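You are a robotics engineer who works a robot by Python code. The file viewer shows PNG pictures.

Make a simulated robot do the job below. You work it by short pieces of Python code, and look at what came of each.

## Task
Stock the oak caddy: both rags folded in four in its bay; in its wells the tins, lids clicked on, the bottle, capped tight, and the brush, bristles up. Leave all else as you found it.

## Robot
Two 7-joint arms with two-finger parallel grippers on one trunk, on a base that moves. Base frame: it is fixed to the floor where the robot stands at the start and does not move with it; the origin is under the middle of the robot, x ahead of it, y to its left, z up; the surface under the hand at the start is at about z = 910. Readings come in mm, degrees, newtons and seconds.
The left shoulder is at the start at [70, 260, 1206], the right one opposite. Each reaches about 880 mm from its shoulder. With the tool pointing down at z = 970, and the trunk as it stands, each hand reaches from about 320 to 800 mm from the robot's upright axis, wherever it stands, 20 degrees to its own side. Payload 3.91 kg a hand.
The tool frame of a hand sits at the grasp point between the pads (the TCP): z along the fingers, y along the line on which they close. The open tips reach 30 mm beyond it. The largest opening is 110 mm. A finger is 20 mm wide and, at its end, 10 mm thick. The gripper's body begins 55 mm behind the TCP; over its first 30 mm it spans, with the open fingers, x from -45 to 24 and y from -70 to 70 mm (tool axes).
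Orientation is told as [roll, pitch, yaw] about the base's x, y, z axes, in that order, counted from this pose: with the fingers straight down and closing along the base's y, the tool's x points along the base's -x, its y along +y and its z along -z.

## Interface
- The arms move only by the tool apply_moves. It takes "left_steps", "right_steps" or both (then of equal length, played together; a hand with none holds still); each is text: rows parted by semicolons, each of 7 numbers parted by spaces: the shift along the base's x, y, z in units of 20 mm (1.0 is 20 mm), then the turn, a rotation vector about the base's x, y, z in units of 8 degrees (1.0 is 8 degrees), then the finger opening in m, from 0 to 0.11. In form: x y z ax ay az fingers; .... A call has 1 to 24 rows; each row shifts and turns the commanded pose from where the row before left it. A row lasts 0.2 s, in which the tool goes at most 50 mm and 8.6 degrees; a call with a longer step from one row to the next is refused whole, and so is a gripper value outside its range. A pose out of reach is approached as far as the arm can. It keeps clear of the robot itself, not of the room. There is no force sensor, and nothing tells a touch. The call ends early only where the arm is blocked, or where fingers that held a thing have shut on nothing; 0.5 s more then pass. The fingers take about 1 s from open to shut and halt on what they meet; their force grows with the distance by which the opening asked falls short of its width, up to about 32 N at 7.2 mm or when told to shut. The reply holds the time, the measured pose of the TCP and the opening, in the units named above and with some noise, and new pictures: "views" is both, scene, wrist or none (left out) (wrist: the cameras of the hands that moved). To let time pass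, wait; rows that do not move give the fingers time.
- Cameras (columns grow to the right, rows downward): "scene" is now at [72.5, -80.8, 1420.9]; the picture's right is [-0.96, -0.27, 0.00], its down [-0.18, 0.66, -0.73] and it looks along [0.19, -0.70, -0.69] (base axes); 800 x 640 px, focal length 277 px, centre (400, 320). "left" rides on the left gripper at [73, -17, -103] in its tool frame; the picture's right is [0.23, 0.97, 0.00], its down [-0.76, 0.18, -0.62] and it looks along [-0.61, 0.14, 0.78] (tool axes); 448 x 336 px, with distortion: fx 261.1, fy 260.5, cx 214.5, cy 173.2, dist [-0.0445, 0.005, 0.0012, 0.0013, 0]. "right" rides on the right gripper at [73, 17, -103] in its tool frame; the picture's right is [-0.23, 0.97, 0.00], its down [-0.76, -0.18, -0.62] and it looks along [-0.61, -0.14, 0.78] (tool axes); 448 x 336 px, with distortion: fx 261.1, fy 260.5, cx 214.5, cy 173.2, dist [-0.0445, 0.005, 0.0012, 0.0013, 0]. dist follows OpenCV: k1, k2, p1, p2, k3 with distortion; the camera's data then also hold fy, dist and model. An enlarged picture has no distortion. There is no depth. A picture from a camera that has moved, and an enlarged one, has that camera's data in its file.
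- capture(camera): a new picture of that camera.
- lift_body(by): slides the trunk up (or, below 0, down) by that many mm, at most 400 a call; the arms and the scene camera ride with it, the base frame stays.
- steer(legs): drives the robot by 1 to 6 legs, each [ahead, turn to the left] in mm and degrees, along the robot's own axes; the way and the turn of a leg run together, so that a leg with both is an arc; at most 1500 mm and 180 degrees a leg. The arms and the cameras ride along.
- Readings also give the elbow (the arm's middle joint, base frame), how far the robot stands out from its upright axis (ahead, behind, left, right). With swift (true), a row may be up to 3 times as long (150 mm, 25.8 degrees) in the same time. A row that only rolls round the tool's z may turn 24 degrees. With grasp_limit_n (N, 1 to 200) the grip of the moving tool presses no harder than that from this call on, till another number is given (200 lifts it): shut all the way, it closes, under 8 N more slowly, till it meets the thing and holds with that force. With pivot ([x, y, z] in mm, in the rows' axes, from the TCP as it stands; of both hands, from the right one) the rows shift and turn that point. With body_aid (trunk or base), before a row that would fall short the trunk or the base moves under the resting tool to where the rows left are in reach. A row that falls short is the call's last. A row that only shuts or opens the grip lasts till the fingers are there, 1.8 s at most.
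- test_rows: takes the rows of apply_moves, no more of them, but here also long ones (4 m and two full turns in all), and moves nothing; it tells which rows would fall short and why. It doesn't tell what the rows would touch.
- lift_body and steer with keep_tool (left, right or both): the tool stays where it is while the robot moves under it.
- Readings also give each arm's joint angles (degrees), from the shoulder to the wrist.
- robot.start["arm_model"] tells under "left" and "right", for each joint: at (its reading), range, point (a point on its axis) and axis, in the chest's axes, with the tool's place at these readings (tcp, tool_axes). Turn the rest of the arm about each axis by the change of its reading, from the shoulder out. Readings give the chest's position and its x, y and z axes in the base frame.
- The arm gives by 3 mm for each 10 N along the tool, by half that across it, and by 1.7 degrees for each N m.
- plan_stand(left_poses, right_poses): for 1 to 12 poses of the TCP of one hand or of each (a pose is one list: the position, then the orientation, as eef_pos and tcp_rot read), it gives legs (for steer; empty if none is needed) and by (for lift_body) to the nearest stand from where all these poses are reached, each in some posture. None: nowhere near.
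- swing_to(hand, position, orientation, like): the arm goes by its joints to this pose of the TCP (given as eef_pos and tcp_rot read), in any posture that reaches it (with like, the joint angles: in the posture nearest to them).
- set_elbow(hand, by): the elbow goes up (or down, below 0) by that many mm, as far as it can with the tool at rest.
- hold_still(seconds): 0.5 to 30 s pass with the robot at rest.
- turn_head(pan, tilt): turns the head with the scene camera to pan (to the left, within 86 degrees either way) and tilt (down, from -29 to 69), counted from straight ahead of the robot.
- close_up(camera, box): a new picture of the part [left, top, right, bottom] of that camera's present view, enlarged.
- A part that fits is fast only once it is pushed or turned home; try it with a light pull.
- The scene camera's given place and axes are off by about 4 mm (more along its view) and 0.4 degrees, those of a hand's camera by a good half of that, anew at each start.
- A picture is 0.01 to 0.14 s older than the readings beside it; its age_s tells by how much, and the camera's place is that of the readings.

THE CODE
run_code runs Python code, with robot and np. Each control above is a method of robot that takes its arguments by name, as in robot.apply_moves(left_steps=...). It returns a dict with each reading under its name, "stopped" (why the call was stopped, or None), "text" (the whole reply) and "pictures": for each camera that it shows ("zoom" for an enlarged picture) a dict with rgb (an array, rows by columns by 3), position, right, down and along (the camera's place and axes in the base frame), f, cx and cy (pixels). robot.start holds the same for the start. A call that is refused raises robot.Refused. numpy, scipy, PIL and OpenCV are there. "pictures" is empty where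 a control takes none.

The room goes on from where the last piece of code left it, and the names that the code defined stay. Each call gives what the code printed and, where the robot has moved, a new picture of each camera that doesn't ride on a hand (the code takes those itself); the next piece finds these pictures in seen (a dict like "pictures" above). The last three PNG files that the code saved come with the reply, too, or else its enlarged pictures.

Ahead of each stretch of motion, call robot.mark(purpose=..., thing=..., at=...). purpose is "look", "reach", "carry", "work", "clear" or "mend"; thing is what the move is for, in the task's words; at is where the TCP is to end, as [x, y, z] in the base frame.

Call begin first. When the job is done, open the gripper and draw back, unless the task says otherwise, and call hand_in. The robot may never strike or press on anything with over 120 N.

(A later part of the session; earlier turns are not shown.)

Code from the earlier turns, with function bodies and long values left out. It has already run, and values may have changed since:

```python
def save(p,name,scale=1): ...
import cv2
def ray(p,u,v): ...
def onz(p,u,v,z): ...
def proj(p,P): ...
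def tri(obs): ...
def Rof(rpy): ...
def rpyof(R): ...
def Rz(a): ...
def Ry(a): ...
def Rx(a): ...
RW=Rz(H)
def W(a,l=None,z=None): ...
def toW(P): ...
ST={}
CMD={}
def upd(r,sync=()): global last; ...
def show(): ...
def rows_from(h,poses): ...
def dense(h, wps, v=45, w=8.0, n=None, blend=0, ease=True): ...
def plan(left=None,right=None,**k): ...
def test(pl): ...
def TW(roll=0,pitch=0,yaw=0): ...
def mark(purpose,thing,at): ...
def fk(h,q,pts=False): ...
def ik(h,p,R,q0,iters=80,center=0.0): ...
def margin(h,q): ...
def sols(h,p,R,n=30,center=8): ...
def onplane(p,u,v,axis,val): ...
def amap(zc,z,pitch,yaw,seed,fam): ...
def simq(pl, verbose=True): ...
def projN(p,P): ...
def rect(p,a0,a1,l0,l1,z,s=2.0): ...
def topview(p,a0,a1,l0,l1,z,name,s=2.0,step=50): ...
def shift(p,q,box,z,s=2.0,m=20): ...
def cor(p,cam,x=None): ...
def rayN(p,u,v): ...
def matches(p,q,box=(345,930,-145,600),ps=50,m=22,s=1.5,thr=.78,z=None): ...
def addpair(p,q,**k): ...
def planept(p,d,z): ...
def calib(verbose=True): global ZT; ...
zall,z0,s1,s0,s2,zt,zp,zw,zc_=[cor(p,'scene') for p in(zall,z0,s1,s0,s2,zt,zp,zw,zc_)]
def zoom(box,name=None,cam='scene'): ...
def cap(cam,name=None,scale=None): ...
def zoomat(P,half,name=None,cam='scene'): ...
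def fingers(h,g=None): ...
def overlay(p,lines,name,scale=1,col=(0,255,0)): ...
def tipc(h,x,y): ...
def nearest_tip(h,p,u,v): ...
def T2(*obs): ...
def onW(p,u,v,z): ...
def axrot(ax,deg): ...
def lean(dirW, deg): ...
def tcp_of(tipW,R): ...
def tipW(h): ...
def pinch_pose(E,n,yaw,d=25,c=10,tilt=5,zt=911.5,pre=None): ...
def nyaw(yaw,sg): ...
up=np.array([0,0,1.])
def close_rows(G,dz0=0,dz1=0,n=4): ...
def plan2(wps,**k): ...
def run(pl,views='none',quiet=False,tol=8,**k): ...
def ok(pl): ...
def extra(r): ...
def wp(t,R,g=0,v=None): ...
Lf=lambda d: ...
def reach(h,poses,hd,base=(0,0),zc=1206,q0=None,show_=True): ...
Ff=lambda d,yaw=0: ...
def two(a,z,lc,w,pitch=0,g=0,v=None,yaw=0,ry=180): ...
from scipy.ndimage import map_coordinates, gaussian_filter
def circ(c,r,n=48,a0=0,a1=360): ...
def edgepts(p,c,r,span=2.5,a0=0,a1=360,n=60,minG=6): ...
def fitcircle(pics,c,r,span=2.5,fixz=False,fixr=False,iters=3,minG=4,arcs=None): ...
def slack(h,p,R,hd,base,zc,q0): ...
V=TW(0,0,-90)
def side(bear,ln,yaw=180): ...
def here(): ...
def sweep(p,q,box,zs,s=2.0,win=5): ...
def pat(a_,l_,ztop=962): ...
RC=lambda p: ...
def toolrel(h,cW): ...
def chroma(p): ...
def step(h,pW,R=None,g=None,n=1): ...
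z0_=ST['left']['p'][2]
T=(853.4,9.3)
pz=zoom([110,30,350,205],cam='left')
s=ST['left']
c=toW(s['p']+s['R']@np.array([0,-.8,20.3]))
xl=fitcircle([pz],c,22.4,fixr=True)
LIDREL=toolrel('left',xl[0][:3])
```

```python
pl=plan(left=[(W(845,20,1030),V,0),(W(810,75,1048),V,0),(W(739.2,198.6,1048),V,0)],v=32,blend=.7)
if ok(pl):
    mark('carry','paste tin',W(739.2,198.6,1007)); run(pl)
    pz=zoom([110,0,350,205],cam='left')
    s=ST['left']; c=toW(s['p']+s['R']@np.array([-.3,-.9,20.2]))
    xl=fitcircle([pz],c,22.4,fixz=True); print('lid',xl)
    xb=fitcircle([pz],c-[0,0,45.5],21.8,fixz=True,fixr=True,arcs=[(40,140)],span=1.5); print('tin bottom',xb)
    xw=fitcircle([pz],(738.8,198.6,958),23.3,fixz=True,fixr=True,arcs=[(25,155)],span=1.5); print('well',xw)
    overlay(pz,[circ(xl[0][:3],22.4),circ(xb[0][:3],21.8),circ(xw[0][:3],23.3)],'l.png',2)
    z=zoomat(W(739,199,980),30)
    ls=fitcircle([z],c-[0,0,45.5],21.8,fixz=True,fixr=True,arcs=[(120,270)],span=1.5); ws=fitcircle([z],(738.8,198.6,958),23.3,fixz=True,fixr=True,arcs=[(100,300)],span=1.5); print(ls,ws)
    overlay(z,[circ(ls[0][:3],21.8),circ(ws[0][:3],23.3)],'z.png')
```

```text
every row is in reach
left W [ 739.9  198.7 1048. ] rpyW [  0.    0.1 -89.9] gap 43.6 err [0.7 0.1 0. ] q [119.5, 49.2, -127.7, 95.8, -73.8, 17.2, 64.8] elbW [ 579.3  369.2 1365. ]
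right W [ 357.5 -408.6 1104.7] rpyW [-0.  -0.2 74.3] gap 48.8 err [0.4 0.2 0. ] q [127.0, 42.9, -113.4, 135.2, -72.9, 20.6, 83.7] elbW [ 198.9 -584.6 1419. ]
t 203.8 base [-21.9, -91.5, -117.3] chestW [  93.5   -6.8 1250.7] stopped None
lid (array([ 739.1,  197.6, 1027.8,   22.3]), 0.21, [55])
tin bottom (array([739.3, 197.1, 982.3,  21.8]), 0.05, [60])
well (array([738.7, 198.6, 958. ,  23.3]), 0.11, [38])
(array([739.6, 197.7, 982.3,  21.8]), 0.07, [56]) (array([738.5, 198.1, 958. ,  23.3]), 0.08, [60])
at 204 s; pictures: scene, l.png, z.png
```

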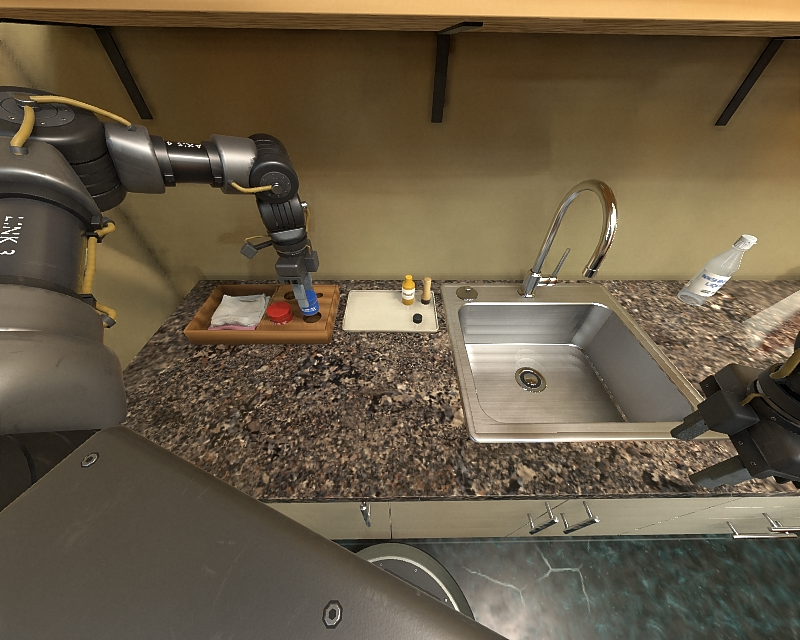

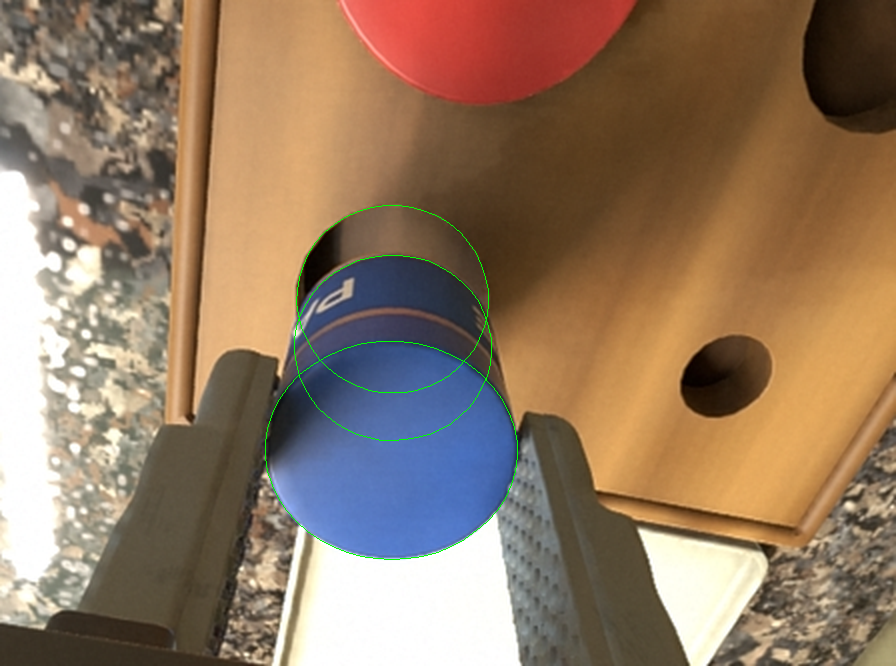

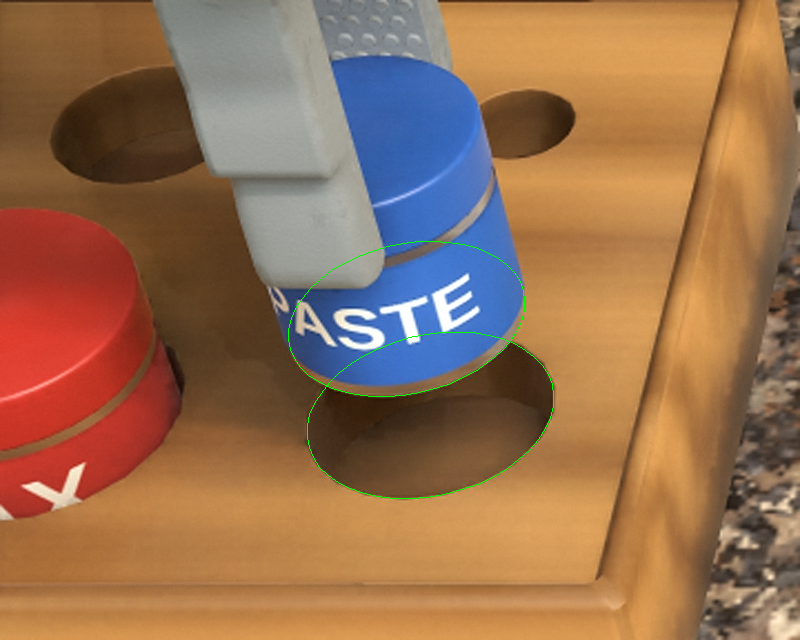

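```python
bw=zoom([285,95,335,132],cam='left'); save(bw,'b.png',2)
xbw=fitcircle([bw],(826.7,200,958),11.3,fixz=True); print(xbw)
overlay(bw,[circ(np.r_[xbw[0][:2],zz],11.3) for zz in(958,940,928)],'b.png',2)
T=(738.6,199.4)
run(plan(left=[(W(*T,1031),V,0),(W(*T,1019),V,0,5)],v=10),quiet=True)
e=toW(ST['left']['p']-CMD['left']['p']); print(toW(ST['left']['p']),e)
if e[2]<1.5:
    step('left',(*T,1005),n=3)
    if ST['left']['p'][2]<1008.5:
        mark('clear','paste tin',W(*T,1035))
        run({'left':[(W(*T,1006),V,54)]},quiet=True)
        run(plan(left=[(W(*T,1035),V,54)],v=15))
z=zoomat(W(739,230,970),35,'z.png')
```

```text
(array([826.5, 200. , 958. ,  11.5]), 0.06, [60])
[ 739.8  199.5 1018.9] [ 1.2  0.1 -0.1]
cmd z 1005.0  meas [ 739.5  199.5 1006.2] err [0.9 0.1 1.2] rpy [  0.    0.1 -89.8] gap 43.6
left W [ 738.4  199.5 1035.6] rpyW [  0.1   0.1 -89.9] gap 53.6 err [-0.2  0.1  0.6] q [117.4, 49.8, -126.5, 96.0, -73.5, 15.5, 65.0] elbW [ 582.1  371.5 1356. ]
right W [ 356.9 -408.7 1104.8] rpyW [-0.1 -0.2 74.3] gap 48.8 err [-0.2  0.2  0.1] q [127.0, 42.9, -113.4, 135.2, -72.9, 20.6, 83.7] elbW [ 198.9 -584.6 1419. ]
t 207.7 base [-21.9, -91.5, -117.3] chestW [  92.8   -6.7 1250.7] stopped None
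at 208 s; pictures: scene, b.png, z.png
```

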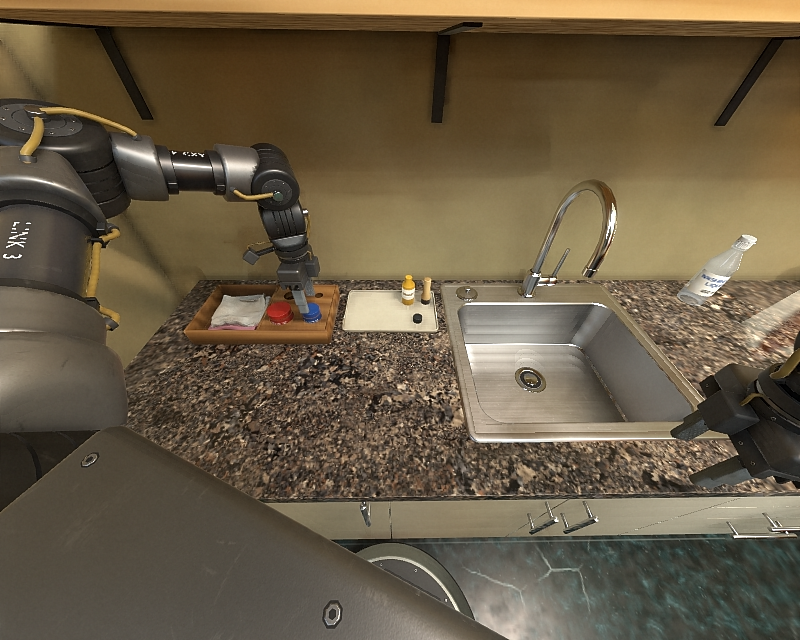

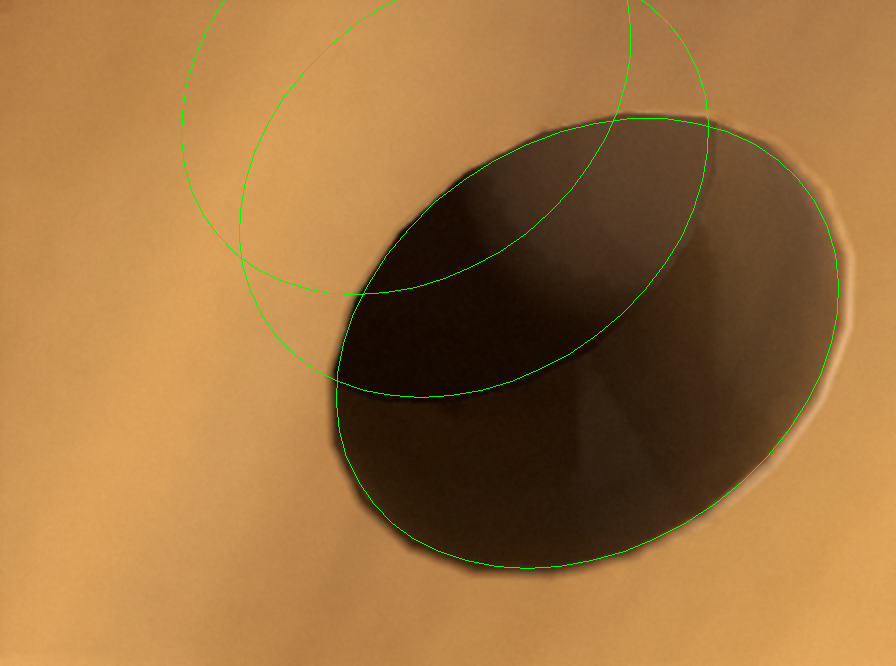

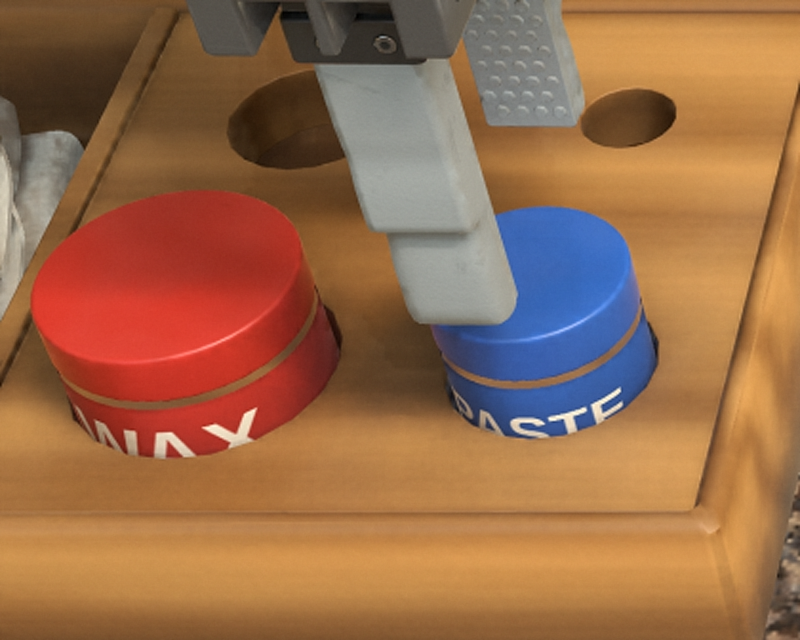

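```python
pq=cap('left','l.png')
print('red',fitcircle([z,pq],(737.5,276.4,986),28.3,arcs=[None,(200,340)]),'blue',fitcircle([z,pq],(739,198.6,986),22.4,arcs=[(180,340),None]))
# brush and bottle profile from the scene
zb=zoomat(W(852,-78,960),24,'z.png')
def sil(p,cW,zs,rmax=24):
    lab=gaussian_filter(cv2.cvtColor(p['rgb'],cv2.COLOR_RGB2LAB).astype('f4'),(1,1,0)); o=toW(p['position']); d=np.array(cW[:2])-o[:2]; d/=np.linalg.norm(d); nn=np.array([-d[1],d[0]])
    for zz in zs:
        s=np.linspace(-rmax,rmax,385); P=np.c_[cW[0]+s*nn[0],cW[1]+s*nn[1],np.full_like(s,zz)]@RW.T; u,v=projN(p,P)
        val=np.stack([map_coordinates(lab[...,k],[v-.5,u-.5],order=1) for k in range(3)],-1); g=np.linalg.norm(val[4:]-val[:-4],axis=1); s2=s[2:-2]
        a_=s2[s2<-5][g[s2<-5].argmax()]; b_=s2[s2>5][g[s2>5].argmax()]; print('  z',zz,'r %.1f'%((b_-a_)/2),'off %.1f'%((a_+b_)/2))
print('bottle'); sil(zb,(852.5,-51.6),[920,940,960,975,995,1001],22)
print('brush'); sil(zb,(852.5,-104),[916,925,935,940,945,950,960,975,990],19)
hd,base,zc=here()
for h_ in(-16,-14):
    reach('right',[(W(620,-150,1010),side(14,65)),(W(770,-66,965),side(12,80)),(W(852,-52,957),side(12,80)),(W(740,-30,985),side(20,80))],h_,base,zc)
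    reach('left',[(W(773,-77,947),TW(0,0,0)),(W(740,-30,1050),TW(0,0,0))],h_,base,zc)
```

```text
red (array([736.9, 277. , 986. ,  28.3]), 0.11, [59, 51]) blue (array([738.2, 198.3, 986.3,  22.4]), 0.14, [54, 60])
bottle
  z 920 r 17.7 off -0.1
  z 940 r 7.0 off 0.8
  z 960 r 18.4 off -0.3
  z 975 r 17.9 off -0.3
  z 995 r 9.5 off -0.3
  z 1001 r 8.7 off -1.1
brush
  z 916 r 14.5 off -0.8
  z 925 r 9.8 off -1.1
  z 935 r 13.7 off -1.0
  z 940 r 15.6 off -2.6
  z 945 r 14.8 off -2.7
  z 950 r 13.8 off -4.4
  z 960 r 12.0 off 1.3
  z 975 r 9.9 off -0.7
  z 990 r 12.0 off 1.2
right hd -16 (np.float64(92.77302512958578), np.float64(-6.739125188423447)) 1250.6999999999998
   [  75.   23. -101.  119.   -9.  -67.  -82.] e0 m25
   [  62.    1. -101.   73.   27.  -43. -113.] e0 m24
   [  62.  -12.  -95.   41.   18.  -25. -106.] e0 m11
   [  62.    3.  -99.   81.   24.  -42. -116.] e0 m26
left hd -16 (np.float64(92.77302512958578), np.float64(-6.739125188423447)) 1250.6999999999998
   [  91.   -7. -118.   28.  -77.   25.  143.] e0 m7
   [ 106.   10. -112.   66.  -79.   22.  161.] e0 m5
right hd -14 (np.float64(92.77302512958578), np.float64(-6.739125188423447)) 1250.6999999999998
   [  76.   26. -102.  121.   -7.  -68.  -83.] e0 m23
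   [  62.    4. -101.   76.   29.  -45. -113.] e0 m27
   [  62.   -8.  -95.   46.   19.  -28. -107.] e0 m15
   [  62.    5.  -99.   84.   26.  -43. -117.] e0 m28
left hd -14 (np.float64(92.77302512958578), np.float64(-6.739125188423447)) 1250.6999999999998
   [  92.  -12. -132.   26.  -70.   38.  148.] e0 m11
   [ 105.    6. -113.   62.  -79.   23.  158.] e0 m5
at 208 s; pictures: l.png, z.png
```

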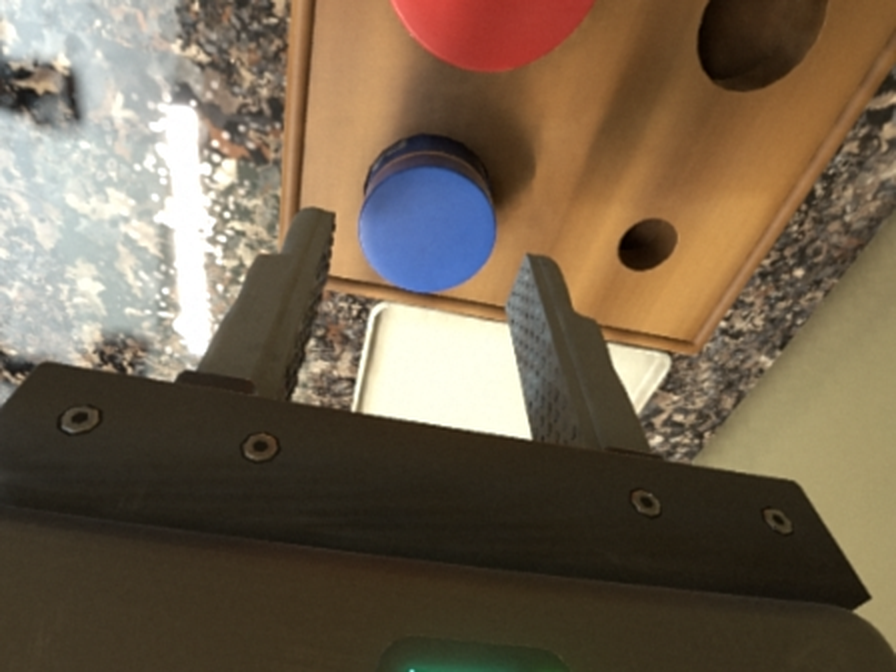

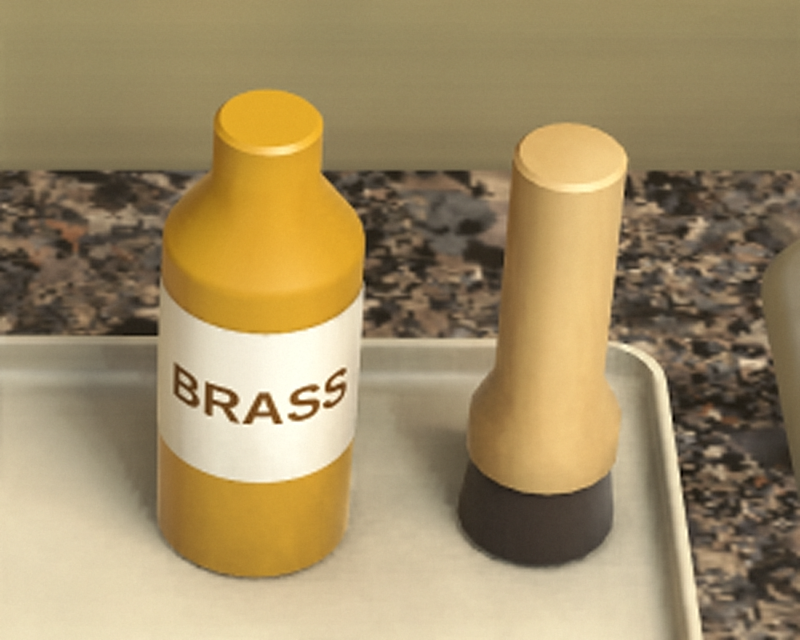

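```python
mark('reach','bottle cap',W(773,-77,947))
r=robot.steer(legs=[[0,7]],keep_tool='left'); upd(r,('left','right')); print(extra(r),r['stopped'],here())
Vc=TW(0,0,-5); RB=side(7,82)
pl=plan(left=[(W(750,100,1045),TW(0,0,-65),48),(W(768,-50,1030),TW(0,0,-12),38),(W(773,-76.8,985),Vc,36)],right=[(W(480,-260,1090),side(10,35,150),48),(W(560,-190,1040),side(10,60),44)],v=40,blend=.8)
print(len(pl['left'])); print(ok(pl)); simq(pl)
```

```text
[] None (np.float64(-14.980939314573984), (np.float64(93.31275539709394), np.float64(-6.084380017891006)), np.float64(1250.7999999999997))
17
every row is in reach
True
left 0 [ 113.   37. -123.   87.  -72.   19.   65.] err 0 elbW [ 571.  350. 1357.]
left 4 [ 110.   26. -119.   80.  -73.   21.   92.] err 0 elbW [ 589.  277. 1357.]
left 8 [ 107.   16. -118.   70.  -74.   24.  115.] err 0 elbW [ 595.  212. 1348.]
left 12 [ 104.    6. -118.   55.  -76.   26.  134.] err 0 elbW [ 590.  141. 1329.]
left 16 [  96.   -8. -124.   31.  -76.   32.  141.] err 0 elbW [ 566.   55. 1271.]
right 0 [ 127.   42. -113.  136.  -72.   19.   82.] err 0 elbW [ 273. -562. 1423.]
right 4 [ 127.   33. -113.  142.  -69.    3.   68.] err 0 elbW [ 311. -523. 1440.]
right 7 [ 143.   15. -144.  143.  -34.  -14.   49.] err 2 elbW [ 306. -414. 1533.]
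right 8 [ 143.   14. -144.  143.  -32.  -18.   42.] err 4 elbW [ 312. -410. 1531.]
right 9 [ 141.   13. -144.  143.  -30.  -22.   35.] err 4 elbW [ 319. -408. 1526.]
right 10 [ 140.   13. -144.  143.  -28.  -26.   27.] err 4 elbW [ 325. -409. 1520.]
right 11 [ 138.   11. -144.  143.  -28.  -33.   22.] err 3 elbW [ 342. -397. 1511.]
right 12 [ 134.    6. -144.  143.  -30.  -43.   21.] err 0 elbW [ 367. -370. 1496.]
right 16 [ 108.    6. -126.  135.  -65.  -68.   14.] err 0 elbW [ 443. -381. 1354.]
at 210 s; pictures: scene
```

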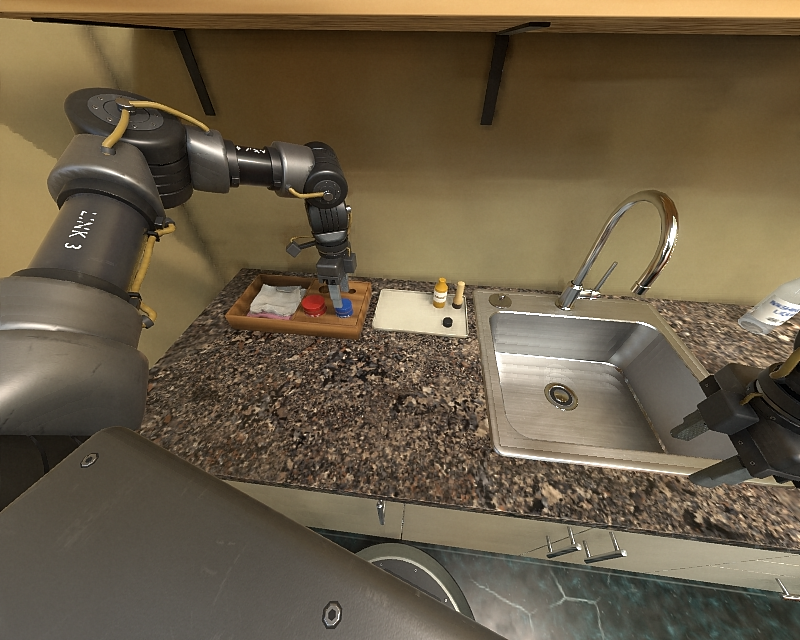

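```python
sN=cap('scene'); print('tap outlet',T2((sN,640,291),(RC(s2),678,256)))
pl=plan(left=[(W(750,100,1045),TW(0,0,-65),48),(W(768,-50,1030),TW(0,0,-12),38),(W(773,-76.8,985),Vc,36)],right=[(W(545,-290,1070),side(10,20,135),48),(W(610,-230,1030),side(10,48),44)],v=40,blend=.8)
print(len(pl['left'])); simq({'right':pl['right']})
if ok(pl):
    run(pl)
    pz=zoom([130,50,330,200],cam='left')
    xr=fitcircle([pz],(773,-76.8,929.8),12.8,fixz=True,span=2); print(xr); overlay(pz,[circ(xr[0][:3],xr[0][3])],'l.png',2)
```

```text
tap outlet (array([ 698. , -417.3, 1129.2]), array([0.5, 0.5]))
16
right 0 [ 127.   42. -114.  135.  -72.   19.   81.] err 0 elbW [ 276. -561. 1421.]
right 4 [ 122.   33. -113.  129.  -68.    6.   54.] err 0 elbW [ 326. -526. 1415.]
right 8 [ 114.   29. -110.  122.  -64.   -5.   21.] err 0 elbW [ 361. -509. 1384.]
right 12 [ 106.   24. -109.  123.  -62.  -31.   -2.] err 0 elbW [ 394. -489. 1342.]
right 15 [  96.   26. -105.  122.  -55.  -45.  -30.] err 0 elbW [ 398. -500. 1282.]
every row is in reach
left W [772.4 -78.2 984.9] rpyW [ 0.1  0.1 -4.9] gap 37.6 err [-0.6 -1.4 -0.1] q [96.9, -7.6, -126.6, 34.1, -73.2, 34.6, 144.8] elbW [ 567.    58.6 1277. ]
right W [ 609.  -230.8 1030.3] rpyW [   0.3   48.1 -169.9] gap 45.7 err [-1.  -0.8  0.3] q [104.0, 22.9, -115.9, 122.1, -47.0, -44.6, -26.4] elbW [ 402.3 -484.7 1324. ]
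t 213.5 base [-14.0, -90.7, -110.4] chestW [  93.2   -6.5 1250.8] stopped None
(array([774.4, -77.5, 929.8,  12.9]), 0.04, [58])
at 214 s; pictures: scene, l.png
```

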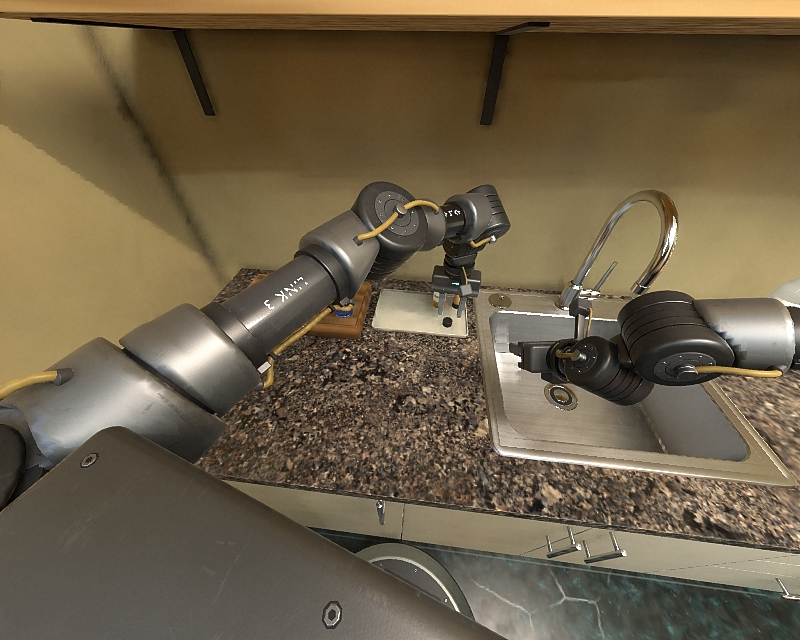

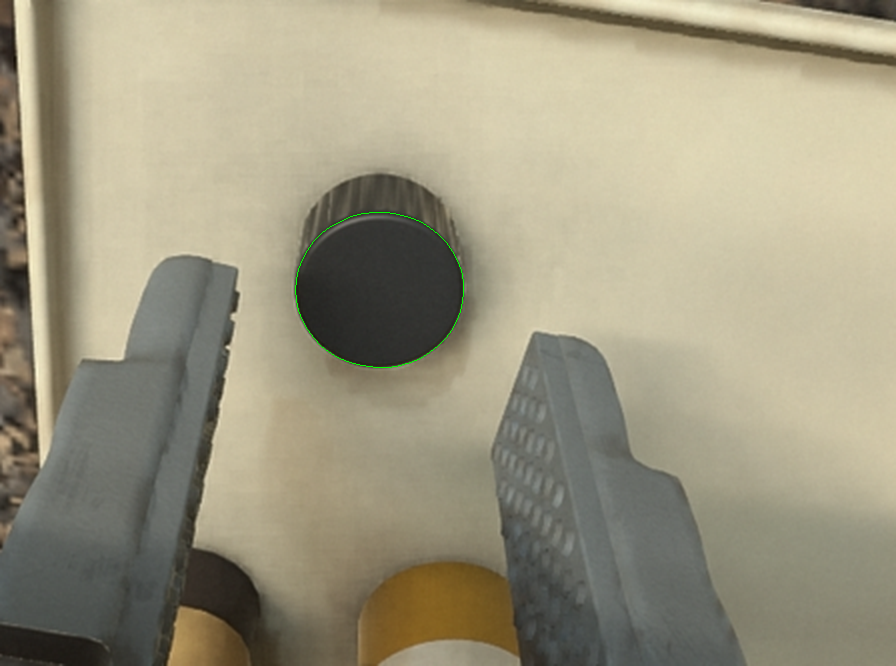

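```python
run(plan(left=[(W(774.4,-75.8,965),Vc,36),(W(774.4,-75.8,945.8),Vc,36)],v=12))
pz=zoom([160,90,280,180],cam='left'); xr=fitcircle([pz],(774,-77,929.8),12.9,fixz=True,span=2); print(xr,toolrel('left',xr[0][:3]))
run({'left':[(CMD['left']['p'],Vc,0)]})
pz=zoom([160,90,280,180],cam='left'); xr=fitcircle([pz],(774,-77,929.8),12.9,fixz=True,span=2); CAPREL=toolrel('left',xr[0][:3]); print(xr,CAPREL)
overlay(pz,[circ(xr[0][:3],xr[0][3])],'l.png',2); z=zoomat(W(774,-77,930),20,'z.png')
```

```text
left W [774.3 -76.6 945.9] rpyW [ 0.1  0.  -5. ] gap 37.6 err [-0.1 -0.8  0.1] q [92.6, -8.5, -128.3, 30.8, -70.3, 34.0, 144.5] elbW [ 565.5   53.4 1248. ]
right W [ 609.3 -231.  1030. ] rpyW [   0.2   48.1 -170.1] gap 45.7 err [-0.7 -1.   0. ] q [103.9, 22.9, -115.8, 122.1, -46.9, -44.5, -26.4] elbW [ 402.3 -484.7 1324. ]
t 214.9 base [-14.0, -90.7, -110.4] chestW [  93.4   -6.8 1250.7] stopped None
(array([774.2, -77.8, 929.8,  12.7]), 0.08, [60]) [ 0.  -1.2 16.1]
left W [774.4 -76.7 945.7] rpyW [ 0.1  0.  -5. ] gap 24.8 err [ 0.  -0.9 -0.1] q [92.6, -8.6, -128.6, 30.6, -70.2, 34.2, 144.5] elbW [ 565.6   52.4 1248. ]
right W [ 609.2 -231.  1030.1] rpyW [   0.2   48.1 -170.1] gap 45.7 err [-0.8 -1.   0.1] q [103.9, 22.9, -115.8, 122.1, -46.9, -44.5, -26.4] elbW [ 402.3 -484.7 1324. ]
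t 215.7 base [-14.0, -90.7, -110.4] chestW [  93.2   -6.7 1250.7] stopped None
(array([774.7, -77.3, 929.8,  12.7]), 0.18, [59]) [-0.3 -0.6 15.9]
at 216 s; pictures: scene, l.png, z.png
```

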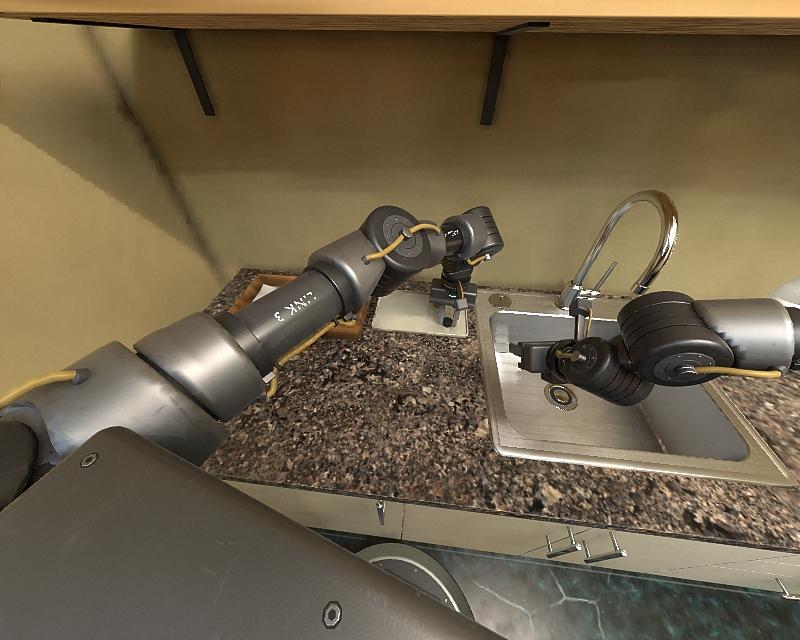

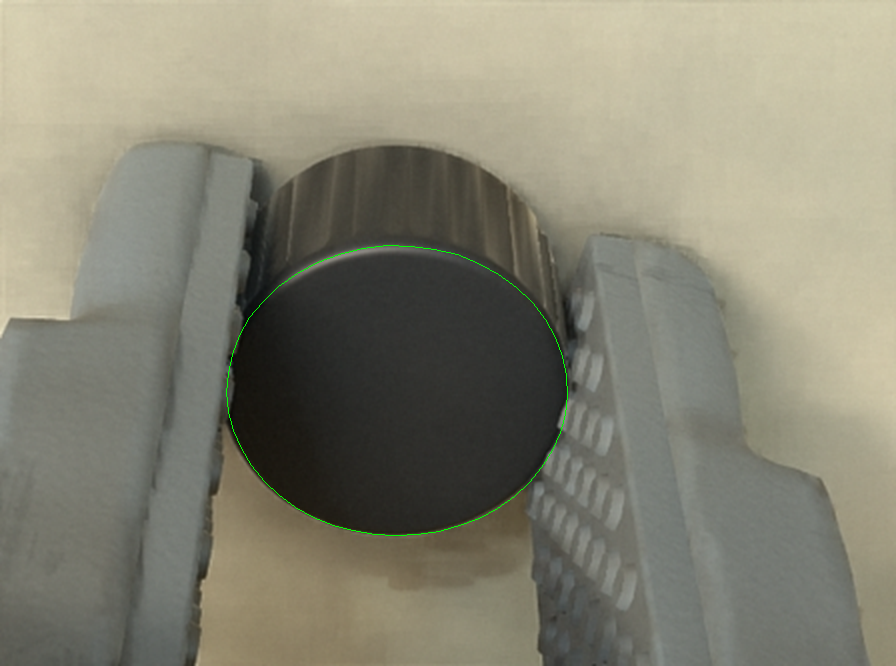

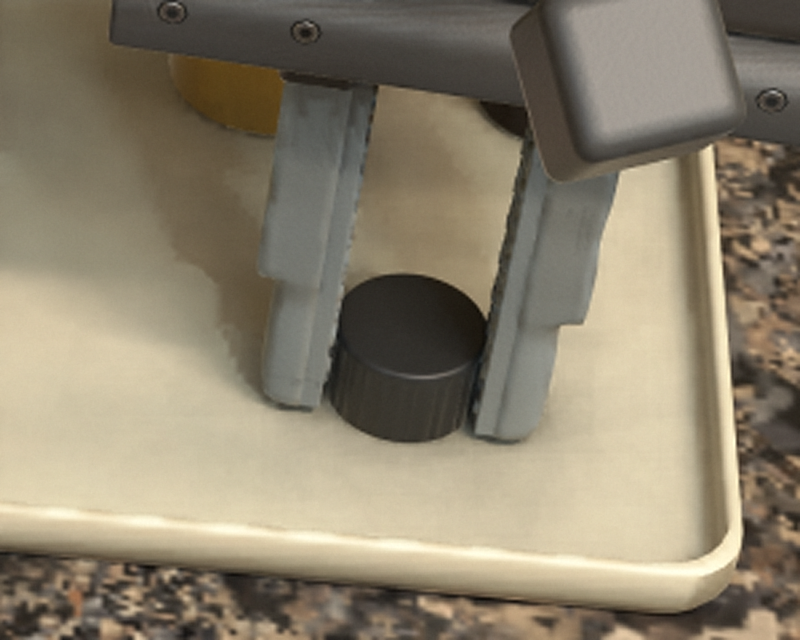

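```python
zt_=RB[:,2]; PB=W(852.4,-51.8,961)-12*zt_
pl=plan(left=[(W(770,-70,1000),Vc,0),(W(745,10,1065),Vc,0),(W(720,95,1075),TW(0,0,-5),0)],right=[(W(630,-205,1022),side(10,55),44,8),(W(715,-100,995),side(8,74),44),(PB-65*zt_,RB,44)],v=30,w=6,blend=.7)
print(len(pl['left']))
if ok(pl):
    mark('reach','bottle',PB); run(pl)
    pz=zoom([90,30,370,240],cam='right'); save(pz,'r.png',2)
    xb=fitcircle([pz],(852.4,-51.8,1004.8),9.5,fixz=True,span=2); print(xb)
    z=zoomat(W(830,-65,965),40,'z.png')
```

```text
13
every row is in reach
left W [ 719.8   93.8 1074.9] rpyW [ 0.1  0.  -5. ] gap 24.8 err [-0.2 -1.2 -0.1] q [114.5, 27.1, -118.0, 88.2, -74.5, 22.2, 158.8] elbW [ 579.3  285.8 1383. ]
right W [776.3 -62.2 972.7] rpyW [   0.8   82.  -172. ] gap 45.7 err [-0.4 -1.1  1. ] q [84.9, -9.3, -135.4, 73.6, 14.0, -61.5, -60.1] elbW [ 469.1 -291.4 1196. ]
t 218.8 base [-14.0, -90.7, -110.4] chestW [  93.1   -6.9 1251. ] stopped None
(array([ 855.8,  -50.9, 1004.8,    9.6]), 0.11, [44])
at 219 s; pictures: scene, r.png, z.png
```

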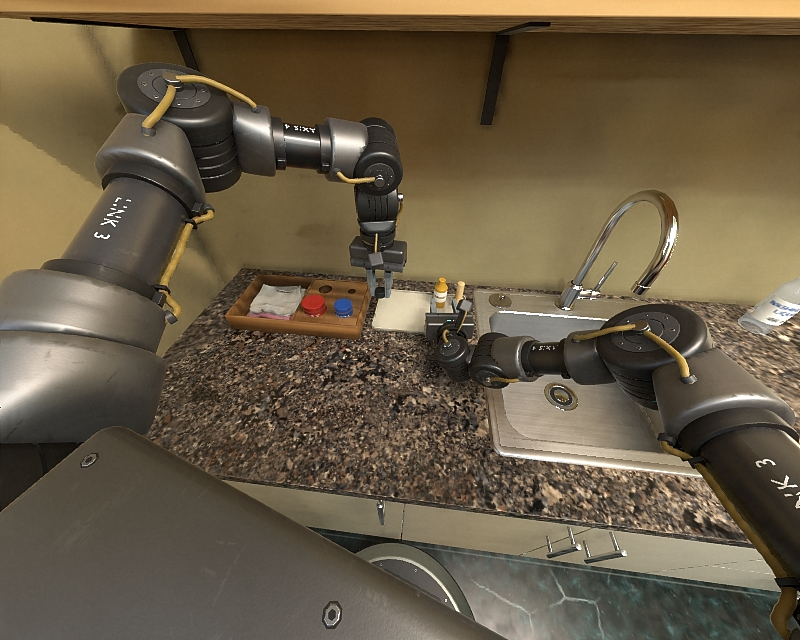

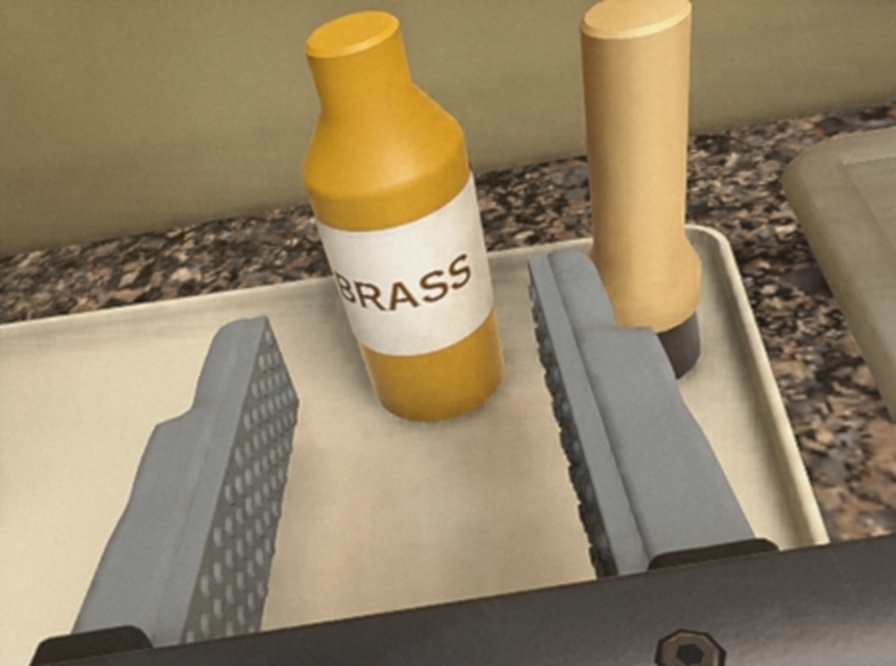

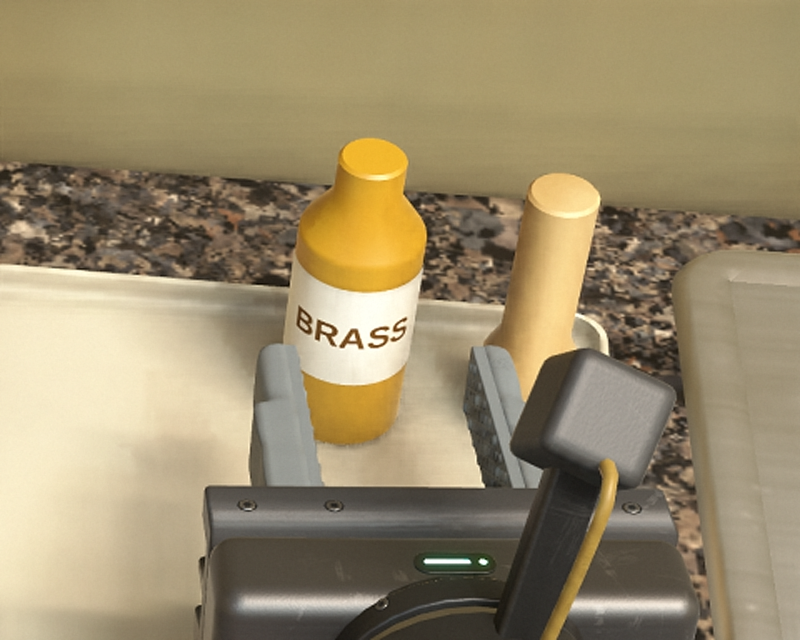

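```python
PBc=PB+W(0.4,1.1,-0.8)
run(plan(right=[(PBc-35*zt_,RB,42),(PBc,RB,42)],v=13))
run({'right':[(PBc,RB,0)]},grasp_limit_n=25)
pz=cap('right','r.png'); z=zoomat(W(840,-65,965),35,'z.png')
xb=fitcircle([z],(852.4,-51.8,1004.8),9.5,fixz=True,span=2); BOTREL=toolrel('right',xb[0][:3]); print(xb,BOTREL)
```

```text
left W [ 720.    94.1 1074.5] rpyW [ 0.1  0.1 -4.9] gap 24.8 err [-0.  -0.9 -0.5] q [114.5, 27.0, -118.0, 88.1, -74.6, 22.2, 158.8] elbW [ 579.4  284.8 1382. ]
right W [840.7 -53.1 962.2] rpyW [   1.    81.9 -171.8] gap 42.7 err [-0.3 -0.9  0.3] q [74.2, -12.3, -123.7, 49.3, 15.1, -43.8, -72.8] elbW [ 454.3 -262.7 1135. ]
t 220.9 base [-14.0, -90.7, -110.4] chestW [  93.3   -6.4 1250.4] stopped None
left W [ 719.9   94.  1074.6] rpyW [ 0.1 -0.  -4.9] gap 24.8 err [-0.1 -1.  -0.4] q [114.5, 27.0, -118.0, 88.1, -74.6, 22.2, 158.8] elbW [ 579.4  284.8 1382. ]
right W [840.3 -52.9 962.1] rpyW [   0.8   81.9 -172. ] gap 34.0 err [-0.7 -0.8  0.2] q [74.2, -12.4, -123.7, 49.3, 15.1, -43.9, -72.8] elbW [ 454.3 -262.7 1135. ]
t 221.8 base [-14.0, -90.7, -110.4] chestW [  93.2   -6.5 1250.4] stopped None
(array([ 852.1,  -51.6, 1004.8,    9.4]), 0.19, [56]) [43.9  0.3  5.7]
at 222 s; pictures: scene, r.png, z.png
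```

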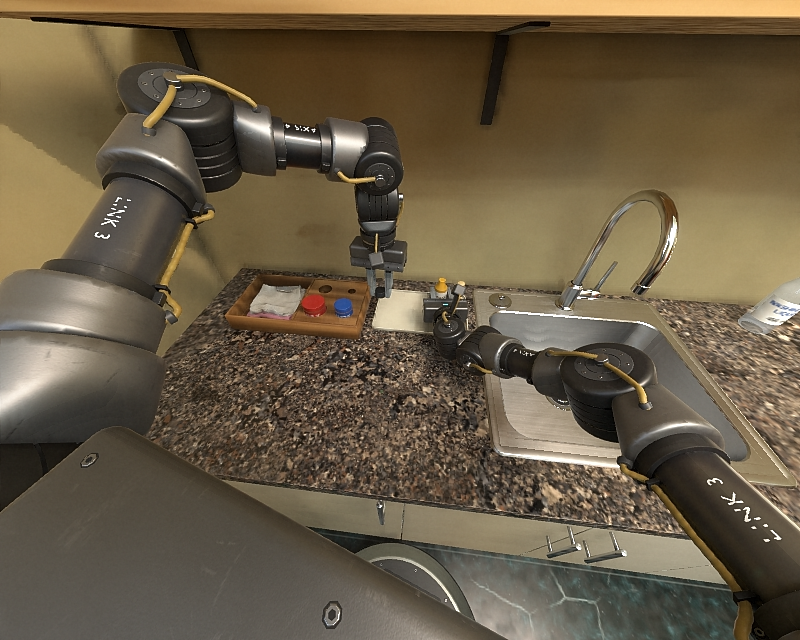

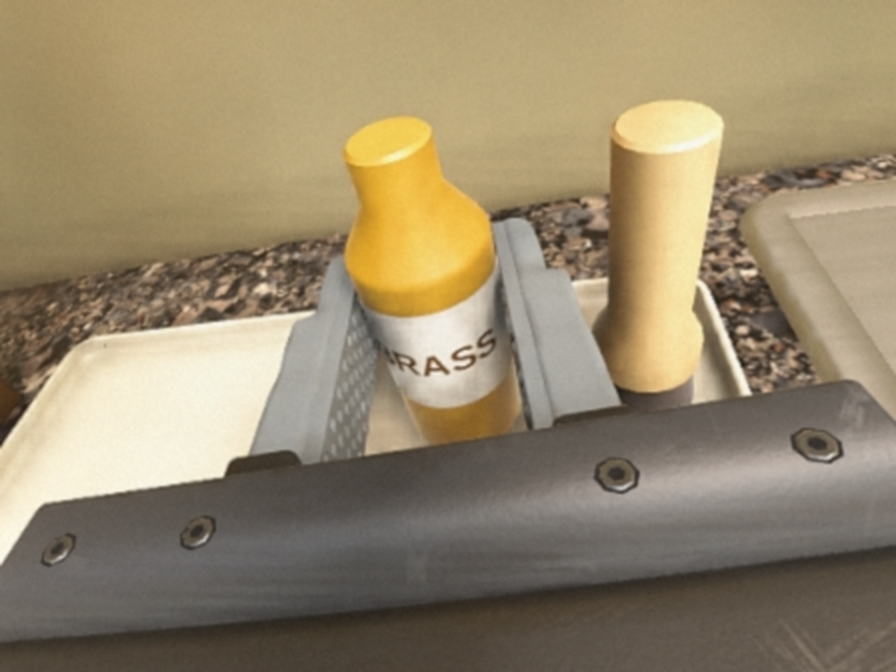

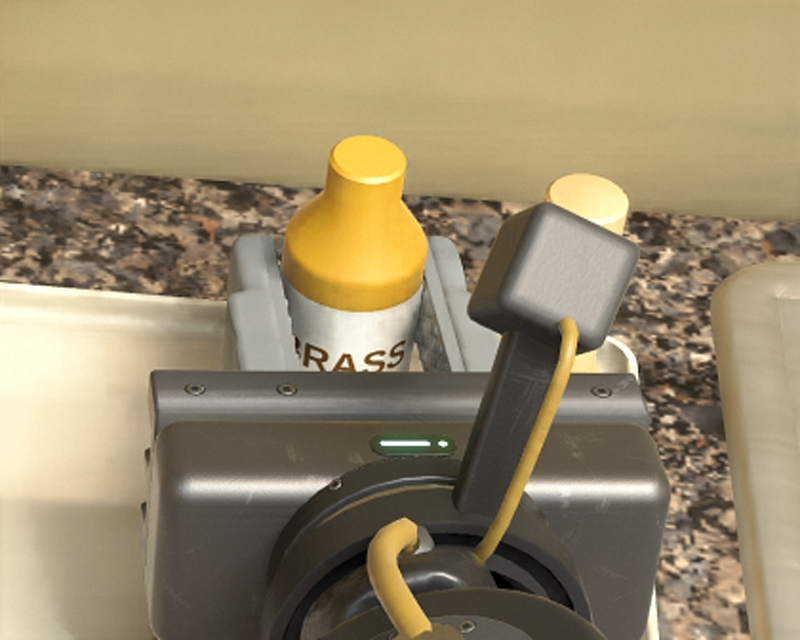

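```python
zbr=zoom([270,30,400,130],cam='right')
print('brush top',fitcircle([RC(zb),zbr],(852.5,-104.7,997),9.5,span=2.5),T2((RC(zb),571,153),(pz,667/2,124/2)))
RH=side(18,82); NECK=np.array([730,-15,1025.]); PH=W(NECK)-RH@BOTREL
pl=plan(right=[(PBc+up*16-8*zt_,RB,0,12),(PBc+up*22-45*zt_,RB,0),(PH,RH,0)],v=25,blend=.6)
pl2=plan(left=[(W(731,-14,1075),Vc,0)],v=25)
if ok(pl):
    mark('carry','bottle (hold for capping)',PH); run(pl,quiet=True)
    nr=zoom([130,30,270,135],cam='right'); ns=zoomat(W(NECK),22); nl=cap('left')
    s=ST['right']; c=toW(s['p']+s['R']@BOTREL); xn=fitcircle([nr,ns],c,9.5,span=2); print(c,xn)
    if ok(pl2):
        mark('carry','bottle cap',W(730,-15,1045)); run(pl2)
        pz=zoom([130,40,310,175],cam='left'); save(pz,'l.png',2); nr=zoom([110,0,290,135],cam='right'); save(nr,'r.png',2); z=zoomat(W(730,-15,1030),30,'z.png')
```

```text
brush top (array([ 852.8, -104.9,  998. ,    9.9]), 0.2, [59, 31]) (array([ 853.7, -104.7,  998.6]), array([0.3, 0.3]))
every row is in reach
[ 729.1  -16.3 1025.3] (array([ 728. ,  -16.3, 1026.3,    9.4]), 0.15, [52, 59])
every row is in reach
left W [ 731.   -14.8 1074.2] rpyW [ 0.1  0.1 -5. ] gap 24.8 err [-0.  -0.8 -0.8] q [111.5, 10.6, -117.8, 71.6, -74.4, 27.3, 159.7] elbW [ 582.8  175.7 1375. ]
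right W [718.2 -19.5 982.1] rpyW [   1.5   82.1 -160.6] gap 33.8 err [-0.6 -1.1 -0.2] q [80.4, -4.5, -130.6, 84.7, 35.3, -57.8, -89.2] elbW [ 461.7 -319.2 1168. ]
t 225.8 base [-14.0, -90.7, -110.4] chestW [  93.4   -6.4 1250.8] stopped None
at 226 s; pictures: scene, l.png, r.png, z.png
```

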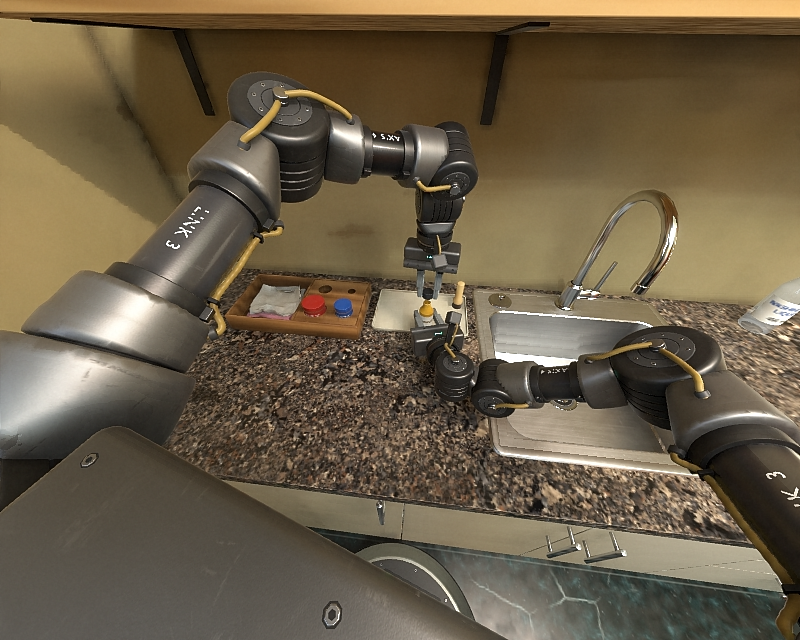

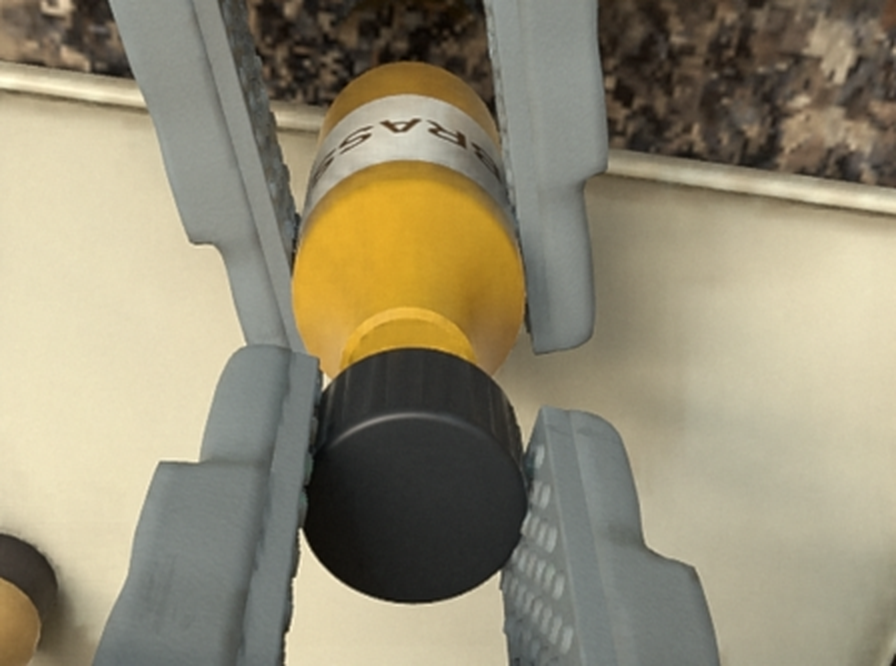

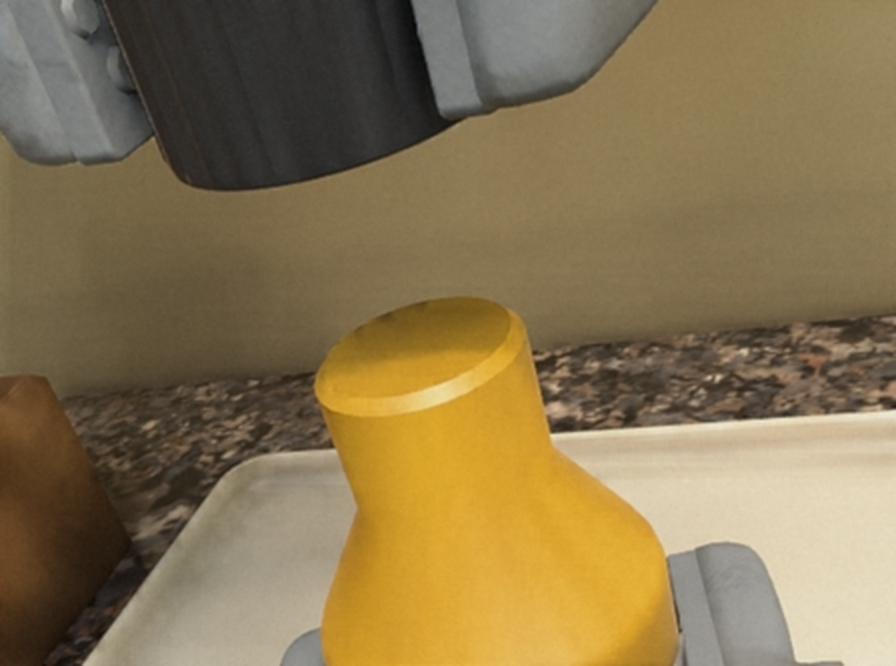

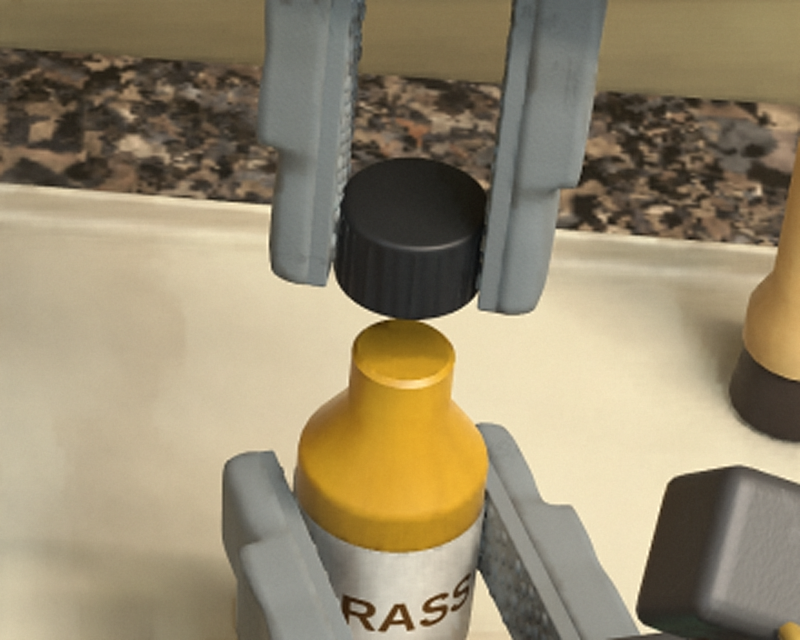

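```python
show()
print(CAPREL, BOTREL)
```

```text
left W [ 731.   -14.8 1074.2] rpyW [ 0.1  0.1 -5. ] gap 24.8 err [-0.  -0.8 -0.8] q [111.5, 10.6, -117.8, 71.6, -74.4, 27.3, 159.7] elbW [ 582.8  175.7 1375. ]
right W [718.2 -19.5 982.1] rpyW [   1.5   82.1 -160.6] gap 33.8 err [-0.6 -1.1 -0.2] q [80.4, -4.5, -130.6, 84.7, 35.3, -57.8, -89.2] elbW [ 461.7 -319.2 1168. ]
t 225.8 base [-14.0, -90.7, -110.4] chestW [  93.4   -6.4 1250.8] stopped None
[-0.3 -0.6 15.9] [43.9  0.3  5.7]
at 226 s; pictures: none, as the robot has not moved
```

```python
show()
nW=toW(ST['right']['p']+ST['right']['R']@BOTREL); cW=toW(ST['left']['p']+ST['left']['R']@np.array([CAPREL[0],CAPREL[1],32.5]))
print('neck',nW,'cap bottom',cW)
pz=zoomat(W((nW+cW)/2),45,'pz.png','left'); nr=zoomat(W((nW+cW)/2),70,'nr.png','right'); z=zoomat(W((nW+cW)/2),40,'z.png')
L=[circ(nW,9.7),circ(cW,12.8),circ(cW+[0,0,16.6],12.8)]
overlay(pz,L,'pz.png',2);overlay(nr,L,'nr.png',2);overlay(z,L,'z.png',1)
```

```text
left W [ 731.   -14.8 1074.2] rpyW [ 0.1  0.1 -5. ] gap 24.8 err [-0.  -0.8 -0.8] q [111.5, 10.6, -117.8, 71.6, -74.4, 27.3, 159.7] elbW [ 582.8  175.7 1375. ]
right W [718.2 -19.5 982.1] rpyW [   1.5   82.1 -160.6] gap 33.8 err [-0.6 -1.1 -0.2] q [80.4, -4.5, -130.6, 84.7, 35.3, -57.8, -89.2] elbW [ 461.7 -319.2 1168. ]
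t 225.8 base [-14.0, -90.7, -110.4] chestW [  93.4   -6.4 1250.8] stopped None
neck [ 729.3  -16.  1024.8] cap bottom [ 731.2  -15.3 1041.7]
at 226 s; pictures: pz.png, nr.png, z.png
```

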